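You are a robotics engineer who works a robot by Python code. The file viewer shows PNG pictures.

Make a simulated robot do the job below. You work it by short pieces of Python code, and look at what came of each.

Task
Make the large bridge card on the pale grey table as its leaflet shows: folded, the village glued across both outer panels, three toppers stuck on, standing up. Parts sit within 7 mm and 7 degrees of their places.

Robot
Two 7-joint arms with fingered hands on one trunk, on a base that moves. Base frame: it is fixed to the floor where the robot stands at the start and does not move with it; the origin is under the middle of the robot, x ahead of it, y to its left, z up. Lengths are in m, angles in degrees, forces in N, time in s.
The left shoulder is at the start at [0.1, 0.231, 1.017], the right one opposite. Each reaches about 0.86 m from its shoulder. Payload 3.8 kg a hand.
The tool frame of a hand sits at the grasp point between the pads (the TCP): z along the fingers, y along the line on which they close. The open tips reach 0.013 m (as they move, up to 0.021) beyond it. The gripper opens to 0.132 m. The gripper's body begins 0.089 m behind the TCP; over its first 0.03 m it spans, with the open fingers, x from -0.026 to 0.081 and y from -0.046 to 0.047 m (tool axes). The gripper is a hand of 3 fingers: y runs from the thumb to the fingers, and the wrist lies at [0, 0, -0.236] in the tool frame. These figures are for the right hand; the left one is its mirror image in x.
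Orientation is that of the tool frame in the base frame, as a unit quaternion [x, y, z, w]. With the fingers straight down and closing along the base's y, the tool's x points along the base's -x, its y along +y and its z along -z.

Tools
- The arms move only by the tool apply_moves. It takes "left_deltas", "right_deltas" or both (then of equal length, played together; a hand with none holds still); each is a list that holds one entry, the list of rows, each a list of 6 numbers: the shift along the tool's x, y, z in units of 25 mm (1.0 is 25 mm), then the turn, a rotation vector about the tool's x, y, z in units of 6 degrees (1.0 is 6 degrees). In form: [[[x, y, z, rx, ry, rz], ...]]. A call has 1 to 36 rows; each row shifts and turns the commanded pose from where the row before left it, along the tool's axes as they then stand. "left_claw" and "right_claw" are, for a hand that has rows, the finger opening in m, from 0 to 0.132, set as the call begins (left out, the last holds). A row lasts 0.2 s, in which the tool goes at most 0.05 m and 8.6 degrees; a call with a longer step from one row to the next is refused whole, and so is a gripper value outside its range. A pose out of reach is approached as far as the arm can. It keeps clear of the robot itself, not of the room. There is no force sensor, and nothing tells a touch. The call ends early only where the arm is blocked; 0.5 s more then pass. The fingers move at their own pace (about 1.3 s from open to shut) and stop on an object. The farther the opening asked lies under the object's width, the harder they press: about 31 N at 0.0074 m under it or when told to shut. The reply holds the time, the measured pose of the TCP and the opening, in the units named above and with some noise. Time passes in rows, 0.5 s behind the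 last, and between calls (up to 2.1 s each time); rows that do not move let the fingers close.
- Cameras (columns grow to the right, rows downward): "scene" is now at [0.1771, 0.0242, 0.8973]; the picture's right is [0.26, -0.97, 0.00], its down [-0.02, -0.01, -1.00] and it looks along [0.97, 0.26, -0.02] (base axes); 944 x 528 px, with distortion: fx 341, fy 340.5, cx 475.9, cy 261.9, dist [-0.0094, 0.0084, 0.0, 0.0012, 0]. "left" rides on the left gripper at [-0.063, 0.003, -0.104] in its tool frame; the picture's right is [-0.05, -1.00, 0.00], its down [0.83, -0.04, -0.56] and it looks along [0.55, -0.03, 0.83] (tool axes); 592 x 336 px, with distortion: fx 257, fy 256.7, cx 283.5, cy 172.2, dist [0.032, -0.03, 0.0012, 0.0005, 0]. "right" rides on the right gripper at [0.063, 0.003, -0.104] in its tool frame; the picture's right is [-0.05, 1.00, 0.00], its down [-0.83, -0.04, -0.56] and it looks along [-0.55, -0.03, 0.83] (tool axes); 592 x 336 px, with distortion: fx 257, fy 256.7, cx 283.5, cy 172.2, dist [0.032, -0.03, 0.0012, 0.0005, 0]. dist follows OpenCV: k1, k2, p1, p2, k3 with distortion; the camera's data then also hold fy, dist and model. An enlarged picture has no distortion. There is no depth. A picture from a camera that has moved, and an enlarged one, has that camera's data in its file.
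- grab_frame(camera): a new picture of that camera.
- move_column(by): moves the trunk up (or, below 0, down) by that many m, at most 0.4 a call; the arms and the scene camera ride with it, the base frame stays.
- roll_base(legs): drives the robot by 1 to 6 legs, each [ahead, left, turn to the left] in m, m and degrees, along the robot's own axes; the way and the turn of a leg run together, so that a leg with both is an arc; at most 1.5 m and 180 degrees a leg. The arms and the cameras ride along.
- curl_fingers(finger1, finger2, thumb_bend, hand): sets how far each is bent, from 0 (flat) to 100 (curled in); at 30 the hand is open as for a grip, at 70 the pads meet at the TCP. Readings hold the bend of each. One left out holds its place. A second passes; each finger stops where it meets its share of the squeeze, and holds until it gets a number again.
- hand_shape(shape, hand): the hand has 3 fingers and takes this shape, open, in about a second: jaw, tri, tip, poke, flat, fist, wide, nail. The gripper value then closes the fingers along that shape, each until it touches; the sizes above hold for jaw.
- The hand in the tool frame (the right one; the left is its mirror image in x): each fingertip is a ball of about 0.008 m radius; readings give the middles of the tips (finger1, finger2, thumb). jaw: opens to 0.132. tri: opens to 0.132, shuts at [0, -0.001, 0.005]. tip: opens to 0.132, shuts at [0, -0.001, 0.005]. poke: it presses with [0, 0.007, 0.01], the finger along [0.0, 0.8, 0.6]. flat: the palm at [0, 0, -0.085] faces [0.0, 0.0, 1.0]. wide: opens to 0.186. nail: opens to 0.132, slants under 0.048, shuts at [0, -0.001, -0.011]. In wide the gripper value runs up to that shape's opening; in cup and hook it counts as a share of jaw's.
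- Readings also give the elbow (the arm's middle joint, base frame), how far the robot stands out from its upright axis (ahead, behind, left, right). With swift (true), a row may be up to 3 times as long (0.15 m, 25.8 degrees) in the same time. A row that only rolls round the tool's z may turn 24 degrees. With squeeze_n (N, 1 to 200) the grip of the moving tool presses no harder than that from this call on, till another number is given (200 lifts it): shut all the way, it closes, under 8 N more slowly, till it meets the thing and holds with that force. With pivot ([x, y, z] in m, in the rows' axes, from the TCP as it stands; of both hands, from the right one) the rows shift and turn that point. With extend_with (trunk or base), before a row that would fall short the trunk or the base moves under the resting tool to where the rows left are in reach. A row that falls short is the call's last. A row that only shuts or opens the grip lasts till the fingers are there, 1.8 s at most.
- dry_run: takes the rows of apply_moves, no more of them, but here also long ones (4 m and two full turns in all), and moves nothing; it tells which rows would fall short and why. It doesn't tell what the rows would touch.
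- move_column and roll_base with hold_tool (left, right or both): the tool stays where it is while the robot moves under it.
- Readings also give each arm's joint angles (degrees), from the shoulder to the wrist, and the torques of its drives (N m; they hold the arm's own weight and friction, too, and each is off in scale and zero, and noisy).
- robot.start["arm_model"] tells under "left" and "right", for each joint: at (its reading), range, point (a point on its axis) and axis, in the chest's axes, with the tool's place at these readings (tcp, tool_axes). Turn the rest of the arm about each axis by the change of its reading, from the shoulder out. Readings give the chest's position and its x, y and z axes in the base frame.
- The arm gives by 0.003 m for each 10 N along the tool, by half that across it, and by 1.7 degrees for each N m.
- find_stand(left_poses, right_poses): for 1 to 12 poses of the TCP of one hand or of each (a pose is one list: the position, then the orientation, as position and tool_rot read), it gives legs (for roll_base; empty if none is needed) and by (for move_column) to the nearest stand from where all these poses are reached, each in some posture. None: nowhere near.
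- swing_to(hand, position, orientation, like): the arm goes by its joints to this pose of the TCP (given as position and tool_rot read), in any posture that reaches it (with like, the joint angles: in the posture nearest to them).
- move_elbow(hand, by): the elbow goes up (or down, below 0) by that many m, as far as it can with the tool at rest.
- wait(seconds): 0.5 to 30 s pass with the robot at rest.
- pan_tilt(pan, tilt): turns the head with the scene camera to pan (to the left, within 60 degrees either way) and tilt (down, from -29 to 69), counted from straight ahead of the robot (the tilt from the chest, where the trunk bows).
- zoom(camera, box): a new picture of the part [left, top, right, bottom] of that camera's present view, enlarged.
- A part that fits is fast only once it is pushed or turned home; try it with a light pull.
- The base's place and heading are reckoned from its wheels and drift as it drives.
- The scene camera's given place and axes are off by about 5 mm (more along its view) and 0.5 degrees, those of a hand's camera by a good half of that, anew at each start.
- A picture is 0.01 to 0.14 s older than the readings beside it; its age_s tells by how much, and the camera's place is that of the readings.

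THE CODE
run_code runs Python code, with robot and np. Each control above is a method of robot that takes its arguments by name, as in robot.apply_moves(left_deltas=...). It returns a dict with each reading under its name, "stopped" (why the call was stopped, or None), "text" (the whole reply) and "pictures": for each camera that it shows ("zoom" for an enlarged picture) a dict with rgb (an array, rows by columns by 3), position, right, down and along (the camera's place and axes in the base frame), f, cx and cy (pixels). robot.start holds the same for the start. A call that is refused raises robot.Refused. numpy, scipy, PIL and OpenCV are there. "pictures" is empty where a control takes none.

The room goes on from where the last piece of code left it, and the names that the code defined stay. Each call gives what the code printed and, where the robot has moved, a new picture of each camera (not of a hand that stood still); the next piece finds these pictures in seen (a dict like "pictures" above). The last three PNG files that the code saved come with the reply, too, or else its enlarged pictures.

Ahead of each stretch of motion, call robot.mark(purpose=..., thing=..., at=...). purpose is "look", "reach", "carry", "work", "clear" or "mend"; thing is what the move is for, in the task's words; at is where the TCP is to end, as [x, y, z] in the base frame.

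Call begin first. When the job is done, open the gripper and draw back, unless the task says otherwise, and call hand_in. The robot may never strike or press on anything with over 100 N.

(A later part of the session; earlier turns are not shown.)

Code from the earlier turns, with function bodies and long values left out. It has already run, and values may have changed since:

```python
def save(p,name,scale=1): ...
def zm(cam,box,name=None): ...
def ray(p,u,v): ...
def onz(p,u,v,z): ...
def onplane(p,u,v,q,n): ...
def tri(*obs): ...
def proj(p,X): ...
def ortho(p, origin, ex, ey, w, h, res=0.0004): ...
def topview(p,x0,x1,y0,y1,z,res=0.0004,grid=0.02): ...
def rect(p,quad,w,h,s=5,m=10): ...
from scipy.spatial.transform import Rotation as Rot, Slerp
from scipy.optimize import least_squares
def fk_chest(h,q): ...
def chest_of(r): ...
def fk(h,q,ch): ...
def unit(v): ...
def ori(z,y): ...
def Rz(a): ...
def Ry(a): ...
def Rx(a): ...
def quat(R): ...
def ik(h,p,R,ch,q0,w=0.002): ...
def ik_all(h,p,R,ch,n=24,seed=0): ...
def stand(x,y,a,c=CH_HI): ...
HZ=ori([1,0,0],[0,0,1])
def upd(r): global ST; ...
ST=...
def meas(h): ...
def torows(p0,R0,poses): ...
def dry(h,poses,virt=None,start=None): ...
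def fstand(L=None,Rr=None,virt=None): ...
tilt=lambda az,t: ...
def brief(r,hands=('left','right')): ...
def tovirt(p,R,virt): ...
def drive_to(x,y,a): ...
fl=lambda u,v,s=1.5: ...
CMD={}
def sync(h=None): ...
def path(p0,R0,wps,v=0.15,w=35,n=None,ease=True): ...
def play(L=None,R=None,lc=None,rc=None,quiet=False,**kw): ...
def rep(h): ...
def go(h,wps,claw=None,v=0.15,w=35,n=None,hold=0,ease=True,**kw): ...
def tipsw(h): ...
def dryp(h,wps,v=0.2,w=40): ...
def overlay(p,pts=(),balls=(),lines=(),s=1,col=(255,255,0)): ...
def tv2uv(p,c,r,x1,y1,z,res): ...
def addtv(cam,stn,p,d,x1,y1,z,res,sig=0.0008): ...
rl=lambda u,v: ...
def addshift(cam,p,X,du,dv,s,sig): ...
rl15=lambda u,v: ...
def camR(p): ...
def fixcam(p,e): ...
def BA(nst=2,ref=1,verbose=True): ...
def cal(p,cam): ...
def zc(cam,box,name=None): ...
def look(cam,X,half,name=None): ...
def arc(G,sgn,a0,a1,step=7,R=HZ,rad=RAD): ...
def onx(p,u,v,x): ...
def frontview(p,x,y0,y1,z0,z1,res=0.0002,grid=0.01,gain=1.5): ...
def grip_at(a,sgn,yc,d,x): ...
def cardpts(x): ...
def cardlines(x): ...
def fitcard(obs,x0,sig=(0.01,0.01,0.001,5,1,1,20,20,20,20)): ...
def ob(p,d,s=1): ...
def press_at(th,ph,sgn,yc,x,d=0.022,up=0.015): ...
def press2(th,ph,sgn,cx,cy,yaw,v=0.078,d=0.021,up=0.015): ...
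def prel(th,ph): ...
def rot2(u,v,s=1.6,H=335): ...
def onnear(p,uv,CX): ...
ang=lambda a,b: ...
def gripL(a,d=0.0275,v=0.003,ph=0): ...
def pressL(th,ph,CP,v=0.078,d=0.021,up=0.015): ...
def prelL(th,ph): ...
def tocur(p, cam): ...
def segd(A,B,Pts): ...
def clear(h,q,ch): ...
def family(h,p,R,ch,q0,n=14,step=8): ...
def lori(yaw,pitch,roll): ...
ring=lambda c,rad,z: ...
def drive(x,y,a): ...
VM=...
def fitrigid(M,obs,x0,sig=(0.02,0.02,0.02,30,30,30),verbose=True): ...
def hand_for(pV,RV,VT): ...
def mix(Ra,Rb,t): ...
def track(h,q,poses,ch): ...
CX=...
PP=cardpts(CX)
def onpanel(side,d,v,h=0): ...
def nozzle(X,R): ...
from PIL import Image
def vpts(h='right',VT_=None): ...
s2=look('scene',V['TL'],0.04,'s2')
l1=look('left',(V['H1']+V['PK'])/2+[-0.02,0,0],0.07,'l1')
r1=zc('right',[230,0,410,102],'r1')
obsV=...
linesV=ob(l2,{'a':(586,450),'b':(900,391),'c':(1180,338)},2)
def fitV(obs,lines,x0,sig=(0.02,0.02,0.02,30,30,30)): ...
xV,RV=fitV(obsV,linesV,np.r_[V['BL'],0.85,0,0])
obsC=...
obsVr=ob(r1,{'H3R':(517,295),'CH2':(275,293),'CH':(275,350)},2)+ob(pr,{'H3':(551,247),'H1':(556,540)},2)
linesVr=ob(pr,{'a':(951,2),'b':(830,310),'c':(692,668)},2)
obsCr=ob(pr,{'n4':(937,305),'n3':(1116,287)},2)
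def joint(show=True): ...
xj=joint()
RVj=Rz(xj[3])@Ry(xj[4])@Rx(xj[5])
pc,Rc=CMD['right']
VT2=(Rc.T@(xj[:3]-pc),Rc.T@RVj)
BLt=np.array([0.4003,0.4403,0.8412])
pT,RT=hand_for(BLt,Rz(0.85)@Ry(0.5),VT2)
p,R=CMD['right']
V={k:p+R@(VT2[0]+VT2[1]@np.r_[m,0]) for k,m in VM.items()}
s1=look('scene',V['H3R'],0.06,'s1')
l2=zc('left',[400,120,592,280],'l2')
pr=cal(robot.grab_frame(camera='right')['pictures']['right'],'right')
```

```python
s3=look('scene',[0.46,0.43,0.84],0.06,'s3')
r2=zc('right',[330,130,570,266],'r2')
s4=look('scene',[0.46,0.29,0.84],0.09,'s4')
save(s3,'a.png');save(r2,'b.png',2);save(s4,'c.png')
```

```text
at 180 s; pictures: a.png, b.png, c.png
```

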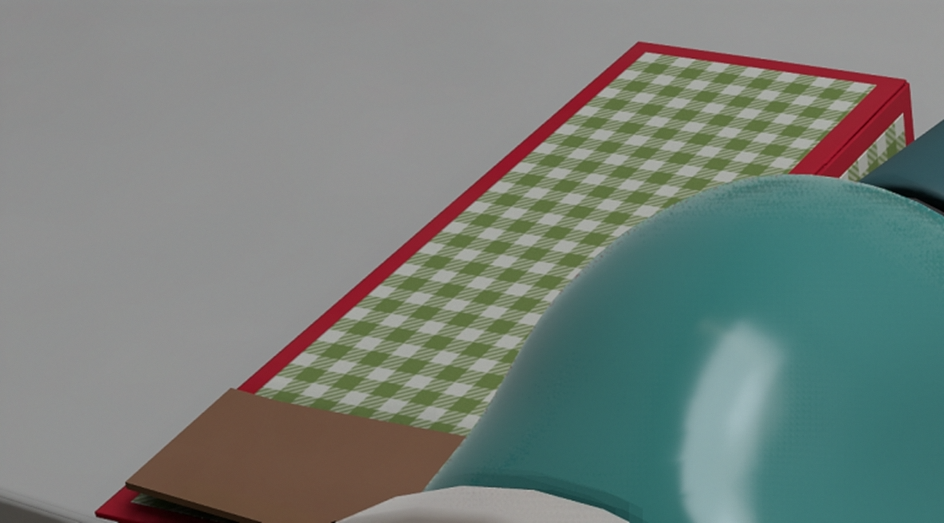

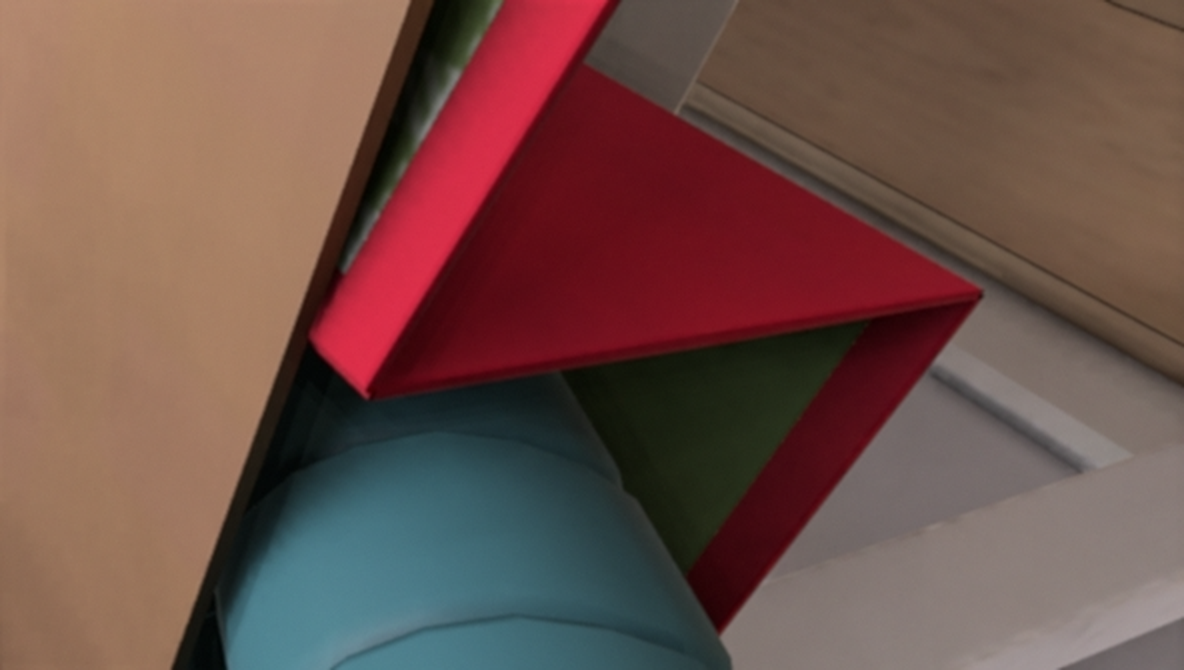

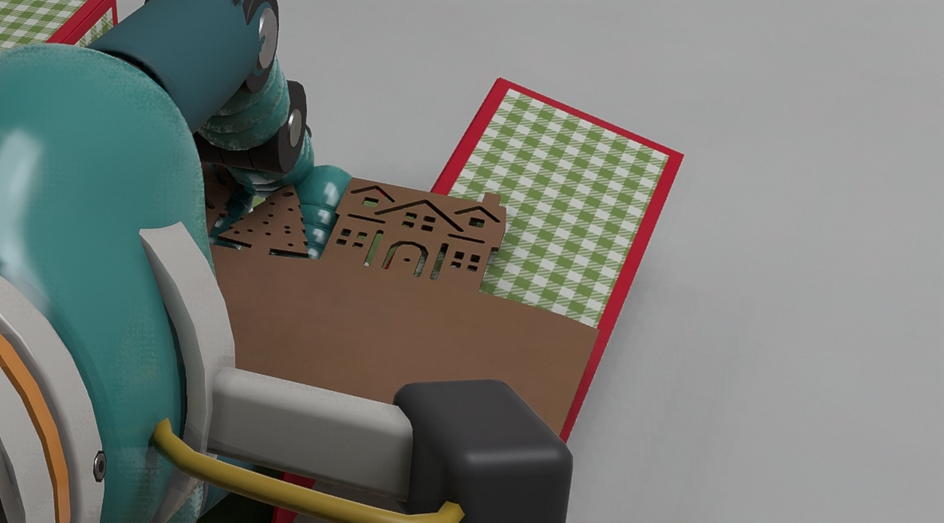

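```python
oV=ob(s3,{'TL':(232,388),'BL':(125,484)})+ob(s4,{'H3':(352,177),'CH':(485,192),'CH2':(500,194),'H3R':(481,290),'TR':(598,329)})
for p,k,u,v in oV: print(k,onz(p,u,v,0.8408).round(4))
oC=ob(s3,{'f0':(638,42),'f1':(907,80),'n0':(95,515)})+ob(s4,{'f4':(499,78),'f5':(684,154)})
for p,k,u,v in oC: print(k,onz(p,u,v,PP[k][2]).round(4),PP[k].round(4))
xV,RV=fitV(oV,[],np.r_[BLt[:2],0.8408,0.85,0,0],sig=(0.02,0.02,0.0005,30,0.5,0.3))
print({k:(xV[:3]+RV@np.r_[VM[k],0]).round(4) for k in('BL','BR','CH')})
```

```text
TL [0.4232 0.4409 0.8408]
BL [0.4019 0.4402 0.8408]
H3 [0.476  0.3213 0.8408]
CH [0.4826 0.2948 0.8408]
CH2 [0.4832 0.2918 0.8408]
H3R [0.4513 0.2859 0.8408]
TR [0.4494 0.2628 0.8408]
f0 [0.5273 0.4463 0.8359] [0.527  0.4468 0.8359]
f1 [0.5285 0.4027 0.8393] [0.5277 0.4024 0.8393]
n0 [0.4003 0.4443 0.836 ] [0.4    0.4449 0.836 ]
f4 [0.5293 0.3059 0.839 ] [0.5291 0.307  0.839 ]
f5 [0.5288 0.2626 0.8312] [0.5297 0.2633 0.8312]
pose [0.4013 0.4395 0.8413 2.3068 0.3826 0.589 ] res [0.3 0.2 0.7 0.6 0.1 1.1 0.8] []
{'BL': array([0.4013, 0.4395, 0.8413]), 'BR': array([0.4084, 0.2619, 0.8394]), 'CH': array([0.4852, 0.2948, 0.8392])}
at 180 s; pictures: none, as the robot has not moved
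```

```python
HZU=Rx(180)@HZ   # thumb on top
print(np.round(HZU,2), np.round(CMD['right'][1],2))
pc,Rc=CMD['right']
cV=np.array([0.42,0.352,0.84])
Rq=Rz(-1.1);pq=cV+Rq@(pc-cV)+[-0.0022,0.0003,0];Rq=Rq@Rc
for yaw in (0,15,30):
  for y in (0.279,0.425):
    R=Rz(yaw)@HZU
    print(yaw,y,end=' ')
    dryp('right',[(pq,Rq),(pq+[-0.09,0,0],Rq),(np.array([0.375,y,0.84]),R),(np.array([0.417,y,0.84]),R)])
print(ST['left_opening'],[k for k in ST.keys()])
print(ST['text'][:1500])
```

```text
[[ 0.  0.  1.]
 [-1. -0.  0.]
 [ 0. -1.  0.]] [[ 0.07 -0.33  0.94]
 [-0.99 -0.11  0.04]
 [ 0.09 -0.94 -0.33]]
0 0.279 every row is in reach
right fingertips at the last pose, as now bent (base frame): [[0.423, 0.267, 0.836], [0.423, 0.291, 0.836], [0.422, 0.279, 0.844]]
0 0.425 right hand would fall short: row 6 (row 6: the arm would meet the robot's body; short by 0.02 m and 5.0 degrees; another posture of the arm reaches the last pose; with extend_with the robot looks for a place from which the rows are in reach)
right fingertips at the last pose, as now bent (base frame): [[0.423, 0.413, 0.836], [0.423, 0.437, 0.836], [0.422, 0.425, 0.844]]
15 0.279 every row is in reach
right fingertips at the last pose, as now bent (base frame): [[0.425, 0.269, 0.836], [0.419, 0.292, 0.836], [0.421, 0.281, 0.844]]
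15 0.425 every row is in reach
right fingertips at the last pose, as now bent (base frame): [[0.426, 0.415, 0.836], [0.419, 0.439, 0.836], [0.422, 0.427, 0.844]]
30 0.279 every row is in reach
right fingertips at the last pose, as now bent (base frame): [[0.428, 0.272, 0.836], [0.416, 0.292, 0.836], [0.421, 0.282, 0.844]]
30 0.425 every row is in reach
right fingertips at the last pose, as now bent (base frame): [[0.428, 0.418, 0.836], [0.416, 0.438, 0.836], [0.421, 0.428, 0.844]]
0.0246 ['stopped', 'text', 'time', 'left_position', 'left_tool_rot', 'left_opening', 'left_shape', 'left_bend', 'left_fingertips', 'left_joint angles', 'left_joint torques', 'left_elbow', 'right_position', 'right_tool_rot', 'right_opening', 'right_shape', 'right_bend', 'right_fingertips', 'right_joint angles', 'right_joint torques', 'right_elbow', "right joints allow a turn about the tool's z of", 'trunk travel left (down, up)', 'robot x, y, heading', 'stands out', 'chest position', 'chest axes', 'head pan, tilt', 'pictures']
time: 180.2
left_position: [0.3917, 0.5299, 0.9499]
left_tool_rot: [0.129, 0.726, 0.119, 0.665]
left_opening: 0.0246
left_shape: jaw
left_bend: [63.0, 62.0, 62.0]
left_fingertips: [[-0.0115, 0.0203, 0.0062], [0.0124, 0.0214, 0.0045], [0.0002, -0.0218, 0.003]]
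left_joint angles: [5.6, 27.9, -9.3, 120.3, 30.6, -25.5, 68.2]
left_joint torques: [6.26, 3.87, 2.6, 5.67, 0.01, 1.11, 0.08]
left_elbow: [-0.1338, 0.5115, 0.8932]
right_position: [0.4728, 0.338, 0.8388]
right_tool_rot: [0.613, -0.538, 0.418, -0.399]
right_opening: 0.0001
right_shape: jaw
right_bend: [71.0, 72.0, 70.0]
right_fingertips: [[0.0116, 0.0038, 0.0044], [-0.0121, 0.0034, 0.0045], [-0.0004, -0.0042, 0.0038]]
right_joint angles: [35.2, 1.8, -55.7, 86.9, -47.1, -92.4, -103.5]
right_joint torques: [8.01, -3.15, 1.59, 3.51, -0.93, 0.25, -0.08]
right_elbow: [0.2435, 0.0309, 0.9014]
right joints allow a turn about the tool's z of: [90.0, -150.0]
trunk travel left (down, up): [-0.479, 0.003]
robot x, y, heading: [0.0055, 0.1445, 24.8]
stands out: [0.535, 0.28, 0.46, 0.306]
chest position: [-0.0091, 0.1403, 1.1827]
chest axes: [[0.8994, 0.4173, -0.1301], [-0.4208, 0.9071, 0.0], [0.1181, 0.0548, 0.9915]]
head pan, tilt: [0.0, 38.0]
at 180 s; pictures: scene
```

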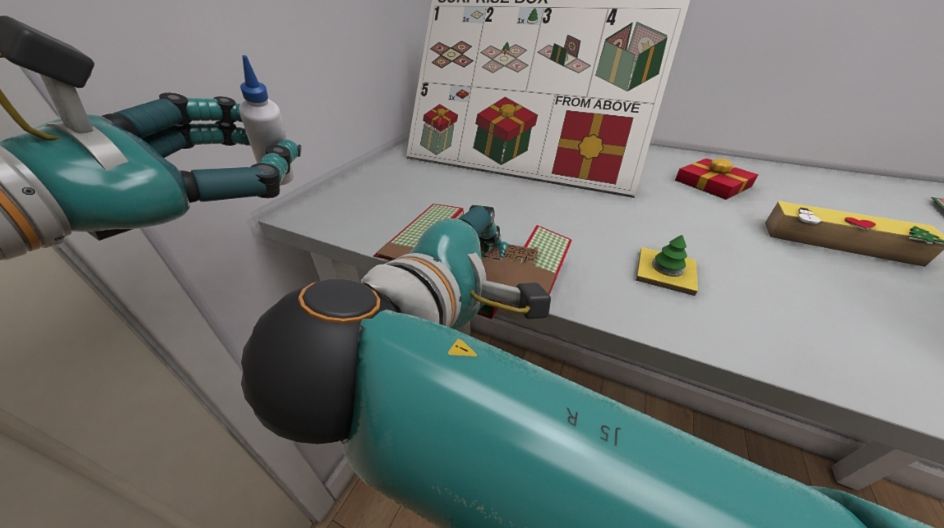

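```python
robot.mark(purpose='carry',thing='village',at=list(pq))
pm=(pc+pq)/2+[0,0,0.001]
play(R=[(pc+[0,0,0.001],Rc),(pm,Rz(-0.55)@Rc),(pq+[0,0,0.0008],Rq),(pq,Rq),(pq,Rq)],rc=0,squeeze_n=4,quiet=True)
robot.mark(purpose='clear',thing='village',at=list(pq))
play(R=[(pq,Rq)]*2,rc=0.013)
s3=look('scene',[0.46,0.43,0.84],0.06,'s3')
s4=look('scene',[0.46,0.29,0.84],0.09,'s4')
l2=zc('left',[400,120,592,280],'l2')
save(s3,'a.png');save(l2,'b.png',2);save(s4,'c.png')
```

```text
t 182.5 right [0.4713 0.337  0.8389] err mm [2.  0.6 0.7] rot [-0.1 -0.  -0.1] open 0.0143 bend [66.0, 67.0, 65.0]
    q [35.4, 1.0, -55.7, 86.2, -47.7, -93.6, -103.5] elbow [0.2457, 0.0335, 0.899] tq [8.32, -3.04, 1.58, 4.05, -1.0, 0.16, 0.0]
    tips [[0.0115, 0.0134, 0.0055], [-0.0129, 0.0138, 0.0043], [-0.0002, -0.0163, 0.0041]]
at 183 s; pictures: scene, right, a.png, b.png, c.png
```

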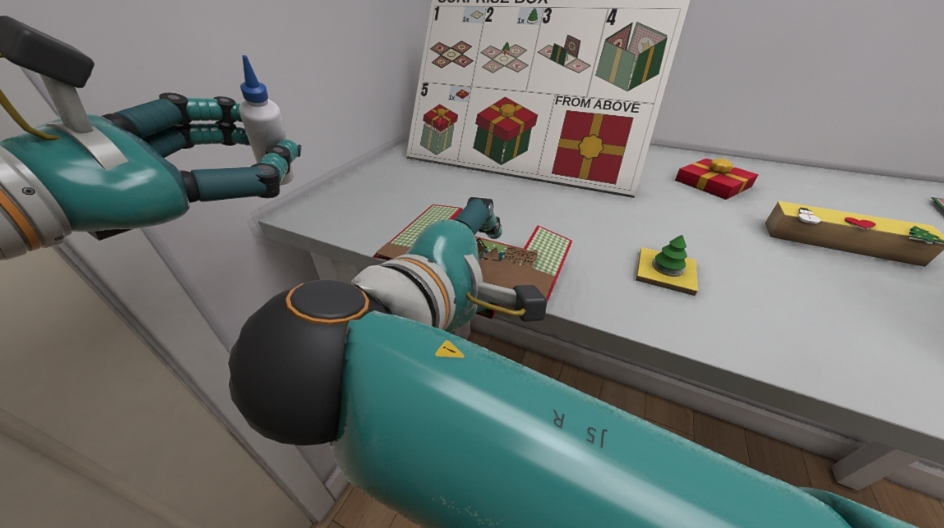

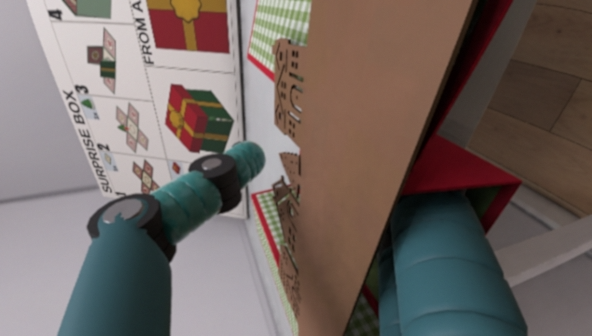

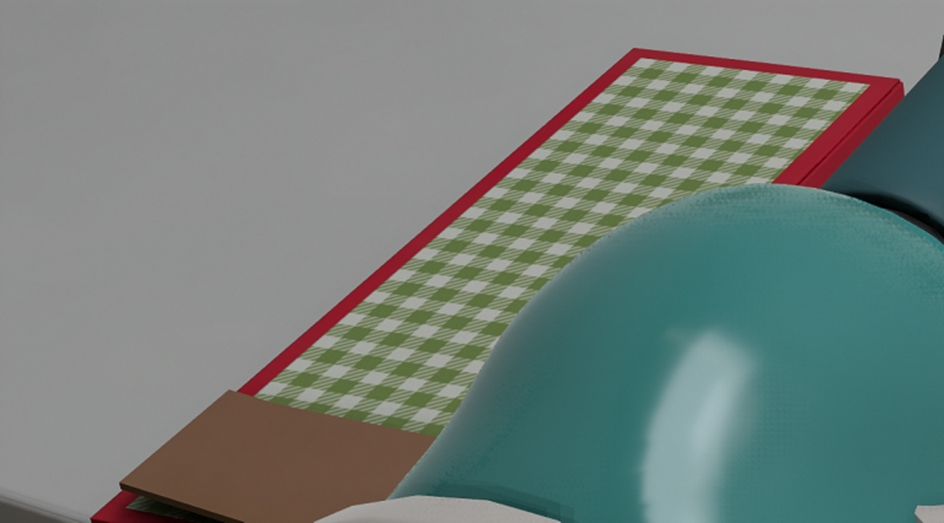

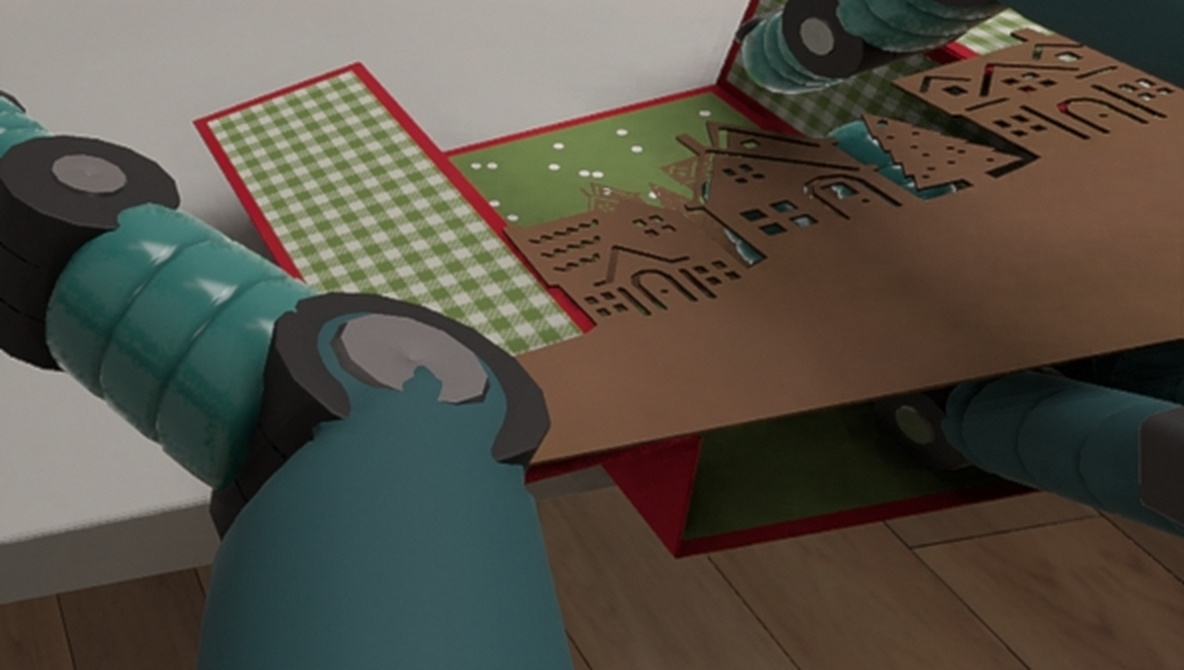

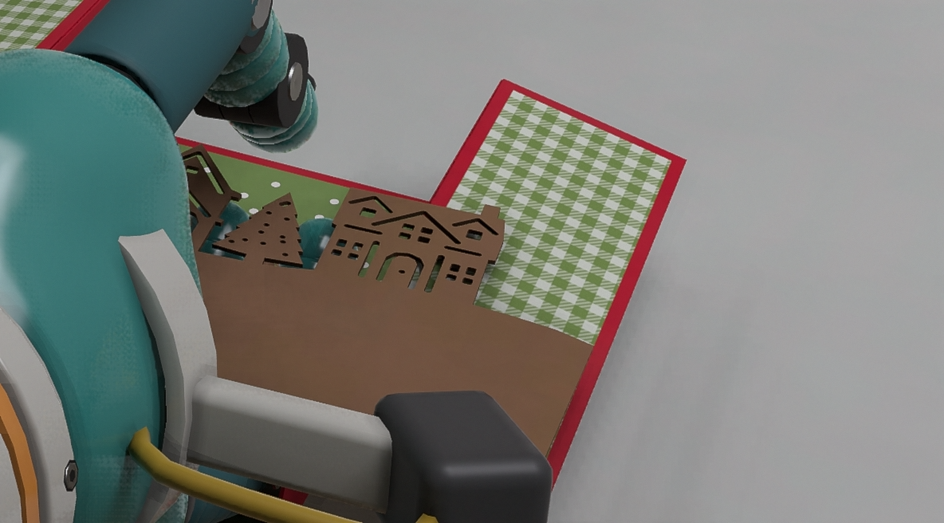

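```python
robot.mark(purpose='clear',thing='village',at=list(pq+[-0.088,0,0]))
go('right',[(pq+[-0.04,0.001,-0.0005],Rq),(pq+[-0.088,0.001,0],Rq)],claw=0.013,v=0.06,quiet=True)
RPR=Rz(8)@HZU
pPre=np.array([0.382,0.276,0.8385])
robot.mark(purpose='reach',thing='right glued end of the village',at=list(pPre))
go('right',[(pPre,RPR)],claw=0.03,v=0.08,w=25)
s5=look('scene',[0.44,0.353,0.84],0.13,'s5')
pr=cal(robot.grab_frame(camera='right')['pictures']['right'],'right')
Image.fromarray(overlay(s5,lines=cardlines(CX),balls=tipsw('right'))).save('a.png')
Image.fromarray(overlay(pr,lines=cardlines(CX),s=2)).save('b.png')
```

```text
t 186.7 right [0.382  0.2765 0.8378] err mm [ 0.   0.5 -0.7] rot [ 0.2 -0.2 -0. ] open 0.0308 bend [61.0, 61.0, 61.0]
    q [23.3, 10.1, -72.9, 95.1, -73.2, -96.2, -89.3] elbow [0.2112, -0.0445, 0.8708] tq [5.65, -3.09, 1.4, 3.53, -1.12, -0.06, -0.02]
    tips [[0.0116, 0.0235, 0.0049], [-0.012, 0.0236, 0.0052], [0.0002, -0.0236, 0.0036]]
at 187 s; pictures: scene, right, a.png, b.png
```

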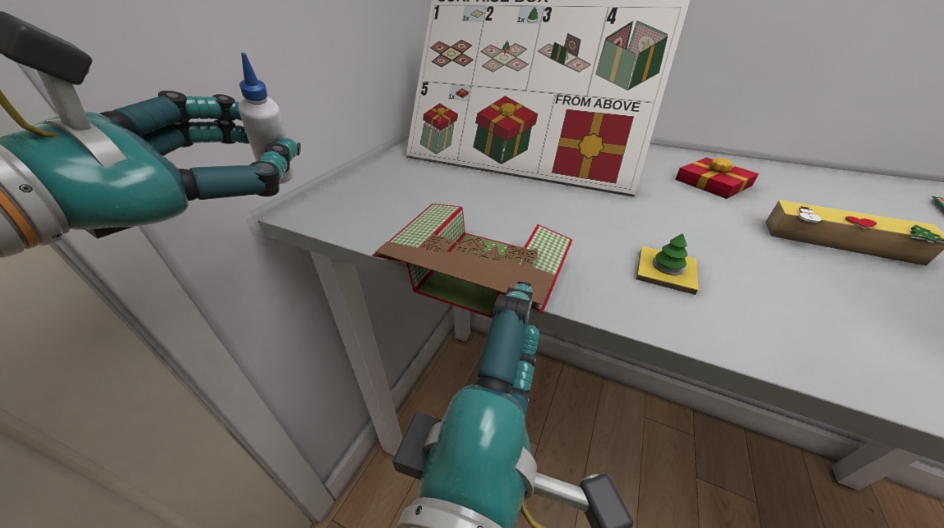

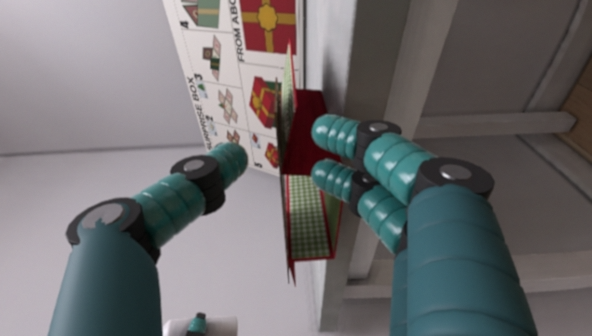

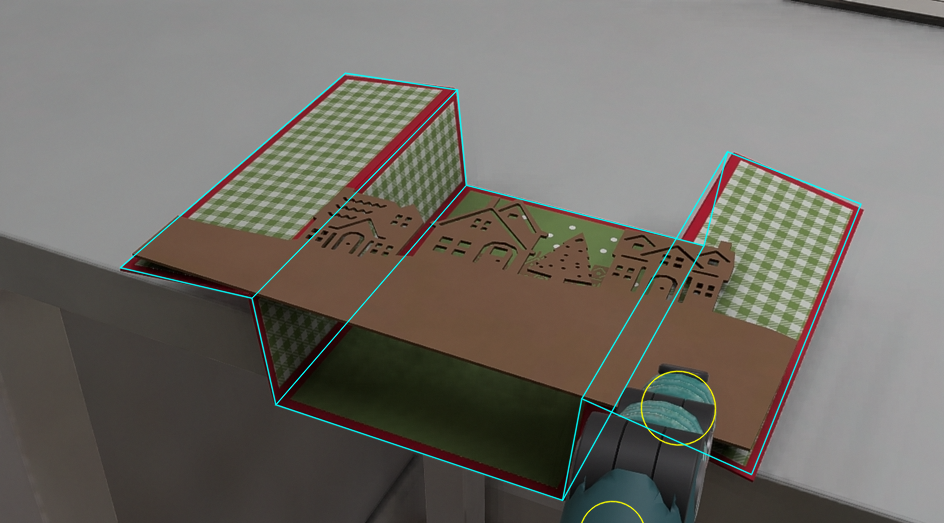

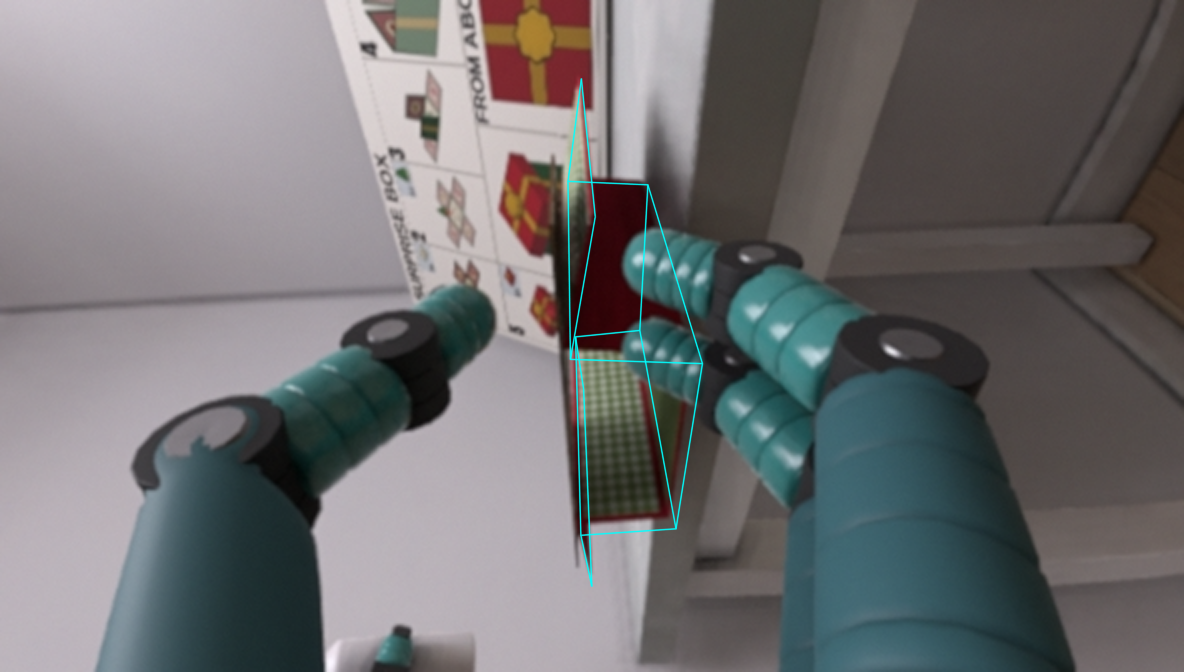

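```python
r3=zc('right',[200,60,380,200],'r3')
Image.fromarray(overlay(r3,lines=cardlines(CX),balls=tipsw('right'),s=2)).save('a.png')
s6=look('scene',[0.42,0.28,0.835],0.05,'s6')
s7=look('scene',[0.41,0.42,0.835],0.05,'s7')
save(s6,'b.png');save(s7,'c.png')
print(tipsw('right'))
```

```text
[[0.3885 0.2658 0.8143]
 [0.3856 0.2892 0.8143]
 [0.3855 0.2767 0.8614]]
at 187 s; pictures: a.png, b.png, c.png
```

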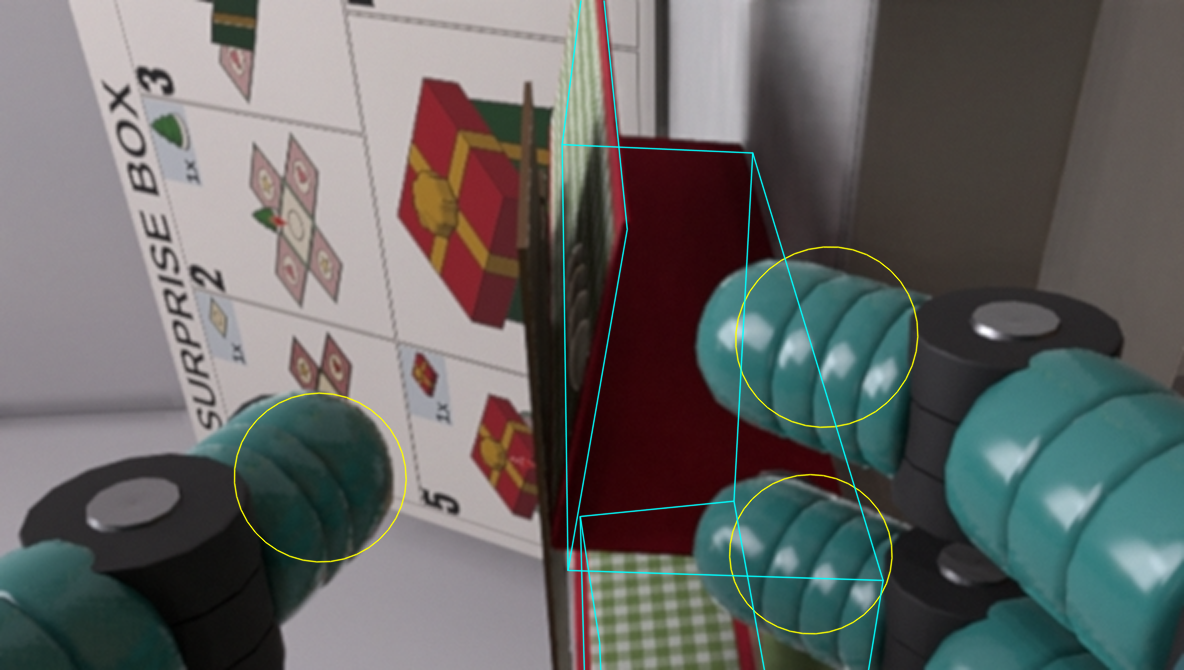

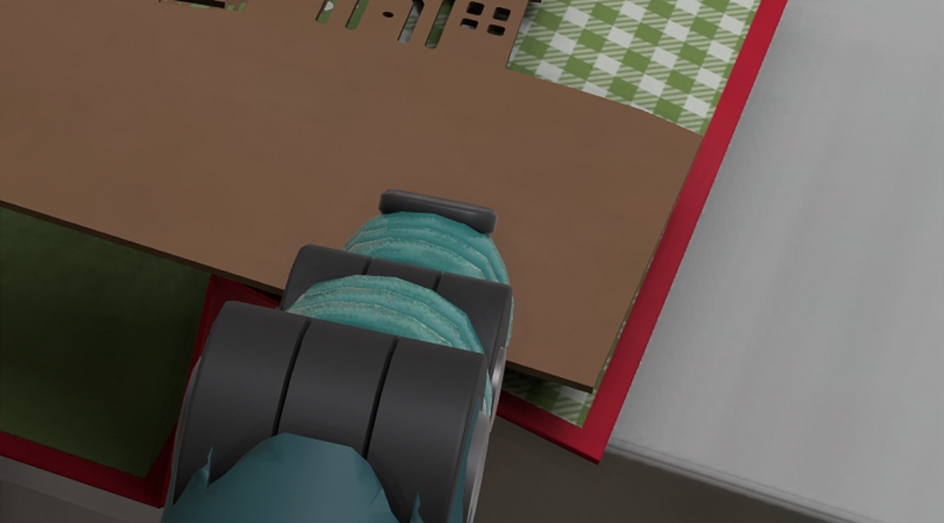

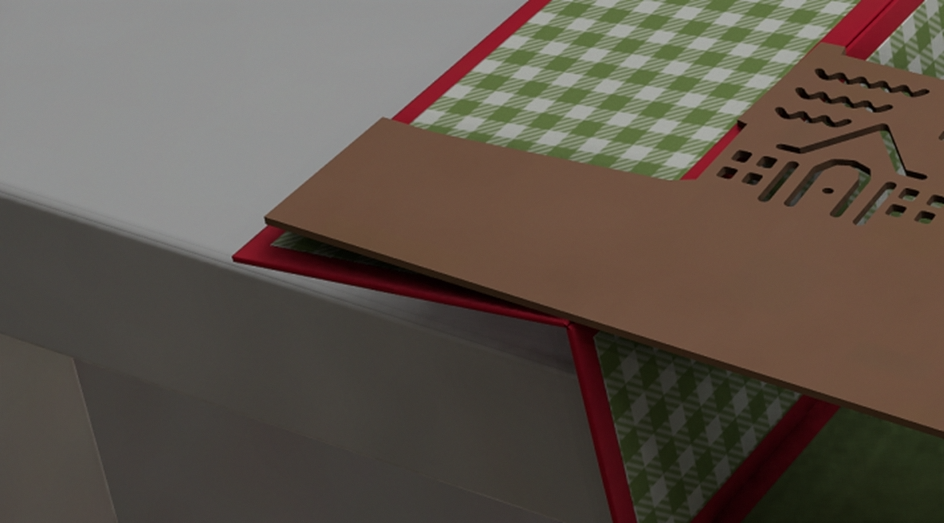

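```python
oC=ob(s6,{'n5':(599,462),'n4':(212,277)})+ob(s7,{'n0':(233,258),'n1':(568,324)})+ob(s5,{'f0':(344,75),'f1':(456,89),'f2':(466,186),'n2':(276,404),'n3':(564,499),'f4':(731,152),'f5':(864,208)})
CX2=fitcard(oC,CX);P2=cardpts(CX2)
print({k:P2[k].round(4) for k in ('n0','n1','n4','n5')})
oV=ob(s6,{'BR':(592,387),'TR':(703,135),'H3R':(507,68)})+ob(s7,{'BL':(265,217),'TL':(384,117)})
for p,k,u,v in oV: print(k,onz(p,u,v,0.8402).round(4))
```

```text
card [ 0.4013  0.3531  0.8016  0.7502  0.1014  0.1904 84.1889 90.3632 82.9905 94.8854] res mm [0.4 0.4 0.3 0.6 0.1 0.1 0.6 0.  0.4 0.2 0.3]
{'n0': array([0.4001, 0.4455, 0.835 ]), 'n1': array([0.4007, 0.4013, 0.8396]), 'n4': array([0.402 , 0.3039, 0.8392]), 'n5': array([0.4025, 0.2605, 0.8299])}
BR [0.4017 0.2626 0.8402]
TR [0.4453 0.2625 0.8402]
H3R [0.4474 0.2859 0.8402]
BL [0.4025 0.4415 0.8402]
TL [0.4235 0.4415 0.8402]
at 187 s; pictures: none, as the robot has not moved
```

```python
pPin=np.array([0.415,0.2775,0.8393])
robot.mark(purpose='reach',thing='right glued end of the village',at=list(pPin))
go('right',[(pPin,RPR)],claw=0.03,v=0.06,quiet=True)
robot.mark(purpose='work',thing='press the village onto the right outer panel',at=list(pPin))
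play(R=[(pPin,RPR)],rc=0,squeeze_n=7)
s5=look('scene',[0.44,0.353,0.84],0.13,'s5')
r3=zc('right',[200,60,380,200],'r3')
Image.fromarray(overlay(s5,lines=cardlines(CX2))).save('a.png');save(r3,'b.png',2)
```

```text
t 189.8 right [0.4153 0.2788 0.8399] err mm [0.3 1.3 0.6] rot [ 0.   0.  -0.2] open 0.0001 bend [71.0, 70.0, 69.0]
    q [25.4, 11.7, -69.8, 94.0, -70.4, -93.1, -88.4] elbow [0.2286, -0.0481, 0.8736] tq [5.99, -1.78, 1.53, 3.65, -1.17, -0.04, -0.05]
    tips [[0.0122, 0.0054, 0.005], [-0.0115, 0.0068, 0.0049], [-0.0002, -0.0093, 0.0038]]
at 190 s; pictures: scene, right, a.png, b.png
```

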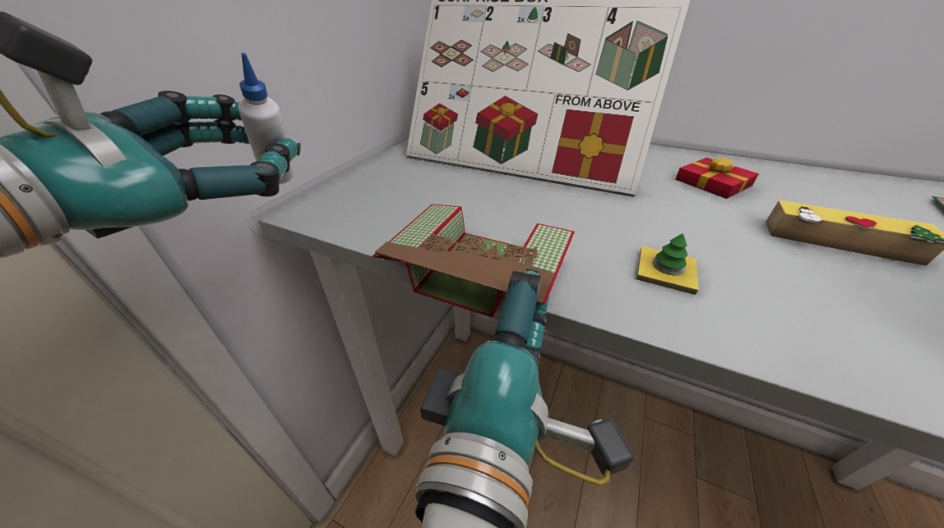

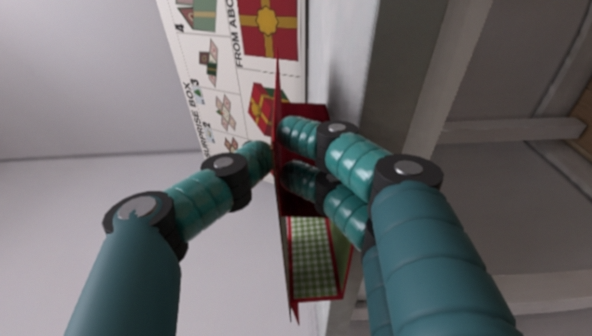

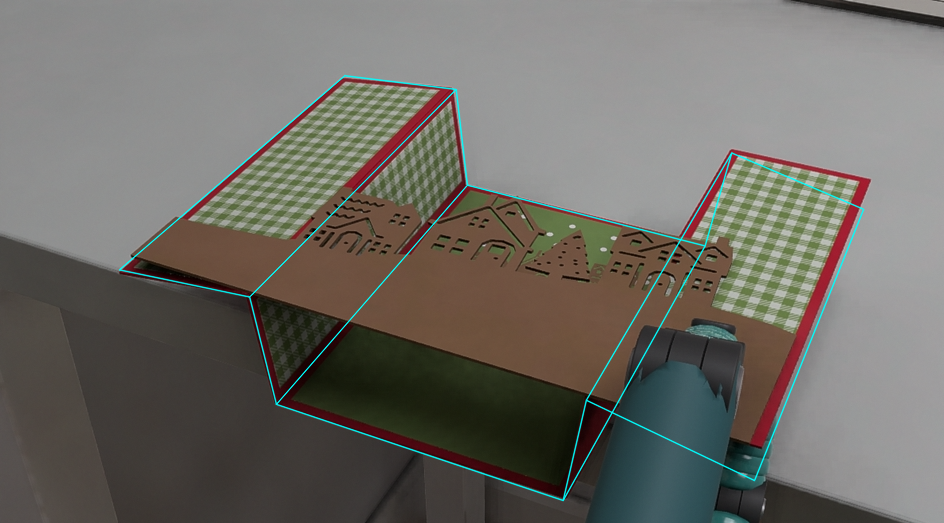

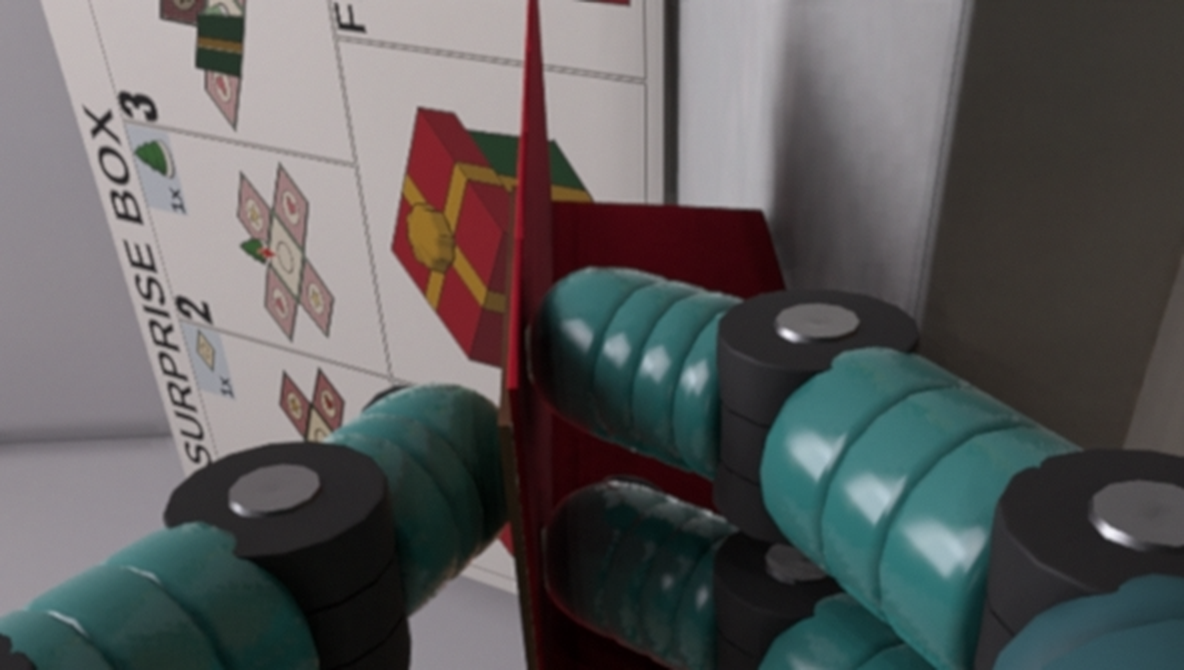

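```python
pP2=pPin+[0,0.003,-0.0007]
robot.mark(purpose='work',thing='press the village onto the right outer panel',at=list(pP2))
go('right',[(pP2,RPR)],claw=0,n=6,hold=16,squeeze_n=7)
s5=look('scene',[0.44,0.353,0.84],0.13,'s5')
s7=look('scene',[0.41,0.42,0.835],0.05,'s7')
s6=look('scene',[0.43,0.28,0.835],0.05,'s6')
Image.fromarray(overlay(s5,lines=cardlines(CX2))).save('a.png');save(s7,'b.png');save(s6,'c.png')
```

```text
t 194.4 right [0.4151 0.2808 0.8395] err mm [0.1 0.3 0.9] rot [ 0.2 -0.  -0.1] open 0.0001 bend [71.0, 71.0, 70.0]
    q [25.6, 11.2, -69.7, 93.5, -70.4, -93.1, -88.3] elbow [0.2245, -0.0464, 0.8732] tq [5.9, -2.41, 1.52, 3.84, -1.12, -0.02, -0.04]
    tips [[0.0122, 0.0054, 0.005], [-0.0115, 0.0068, 0.0049], [-0.0004, -0.0085, 0.004]]
at 194 s; pictures: scene, a.png, b.png, c.png
```

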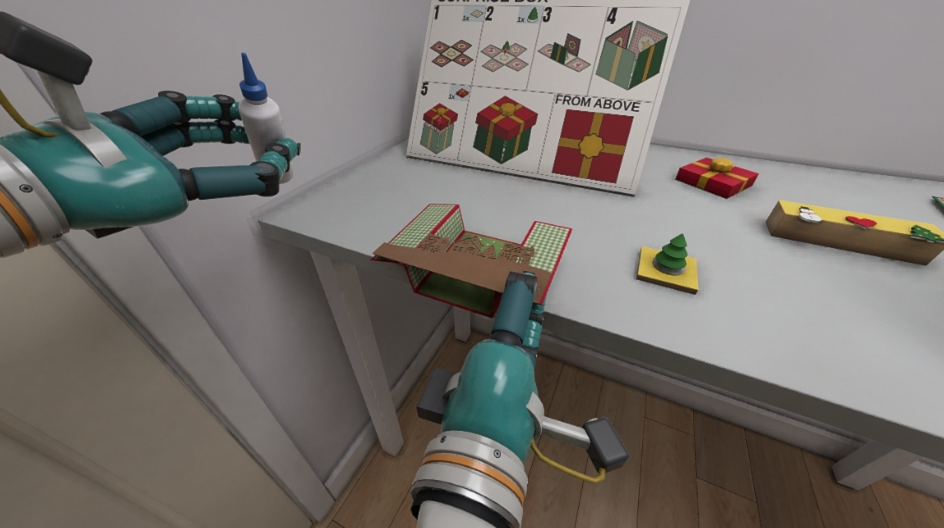

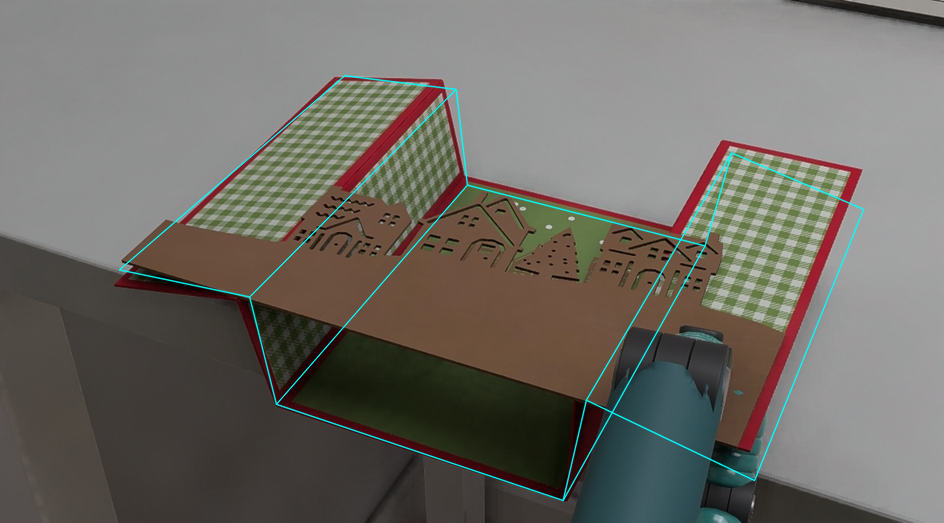

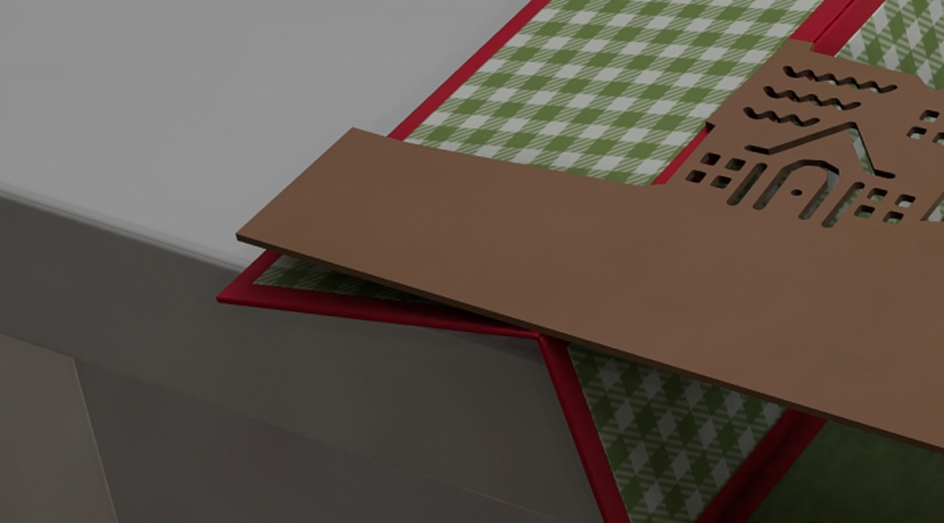

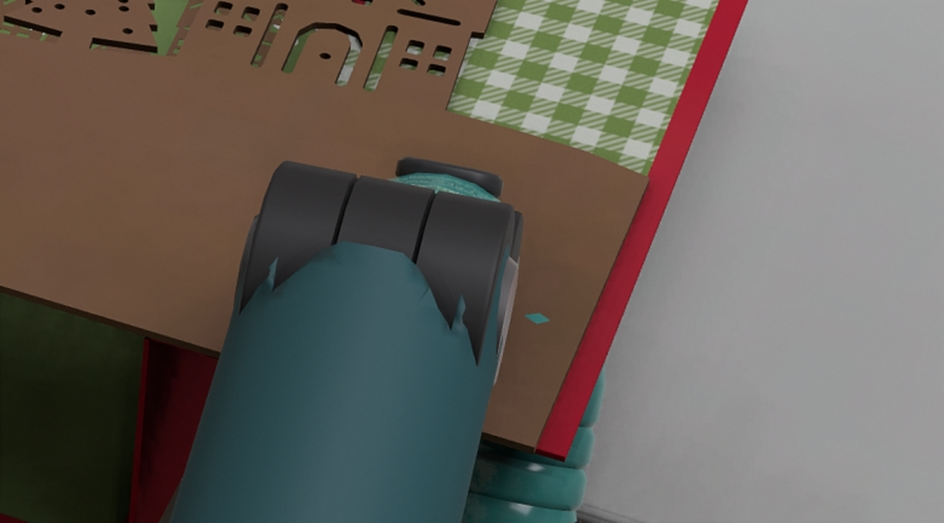

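```python
robot.mark(purpose='clear',thing='right glued end of the village',at=list(pP2))
play(R=[(pP2,RPR)],rc=0.026)
s5=look('scene',[0.44,0.353,0.84],0.13,'s5')
s7=look('scene',[0.41,0.42,0.835],0.05,'s7')
r3=zc('right',[200,40,400,336],'r3')
Image.fromarray(overlay(s5,lines=cardlines(CX2))).save('a.png');save(s7,'b.png');save(r3,'c.png',2)
```

```text
t 195.8 right [0.4151 0.2808 0.8395] err mm [0.1 0.3 0.9] rot [ 0.   0.  -0.2] open 0.0255 bend [62.0, 62.0, 62.0]
    q [25.6, 11.2, -69.7, 93.5, -70.4, -93.1, -88.4] elbow [0.2245, -0.0464, 0.8732] tq [5.76, -2.16, 1.39, 3.75, -1.13, -0.05, 0.01]
    tips [[0.0121, 0.021, 0.0048], [-0.0123, 0.0213, 0.0059], [0.0004, -0.0223, 0.0036]]
at 196 s; pictures: scene, right, a.png, b.png, c.png
```

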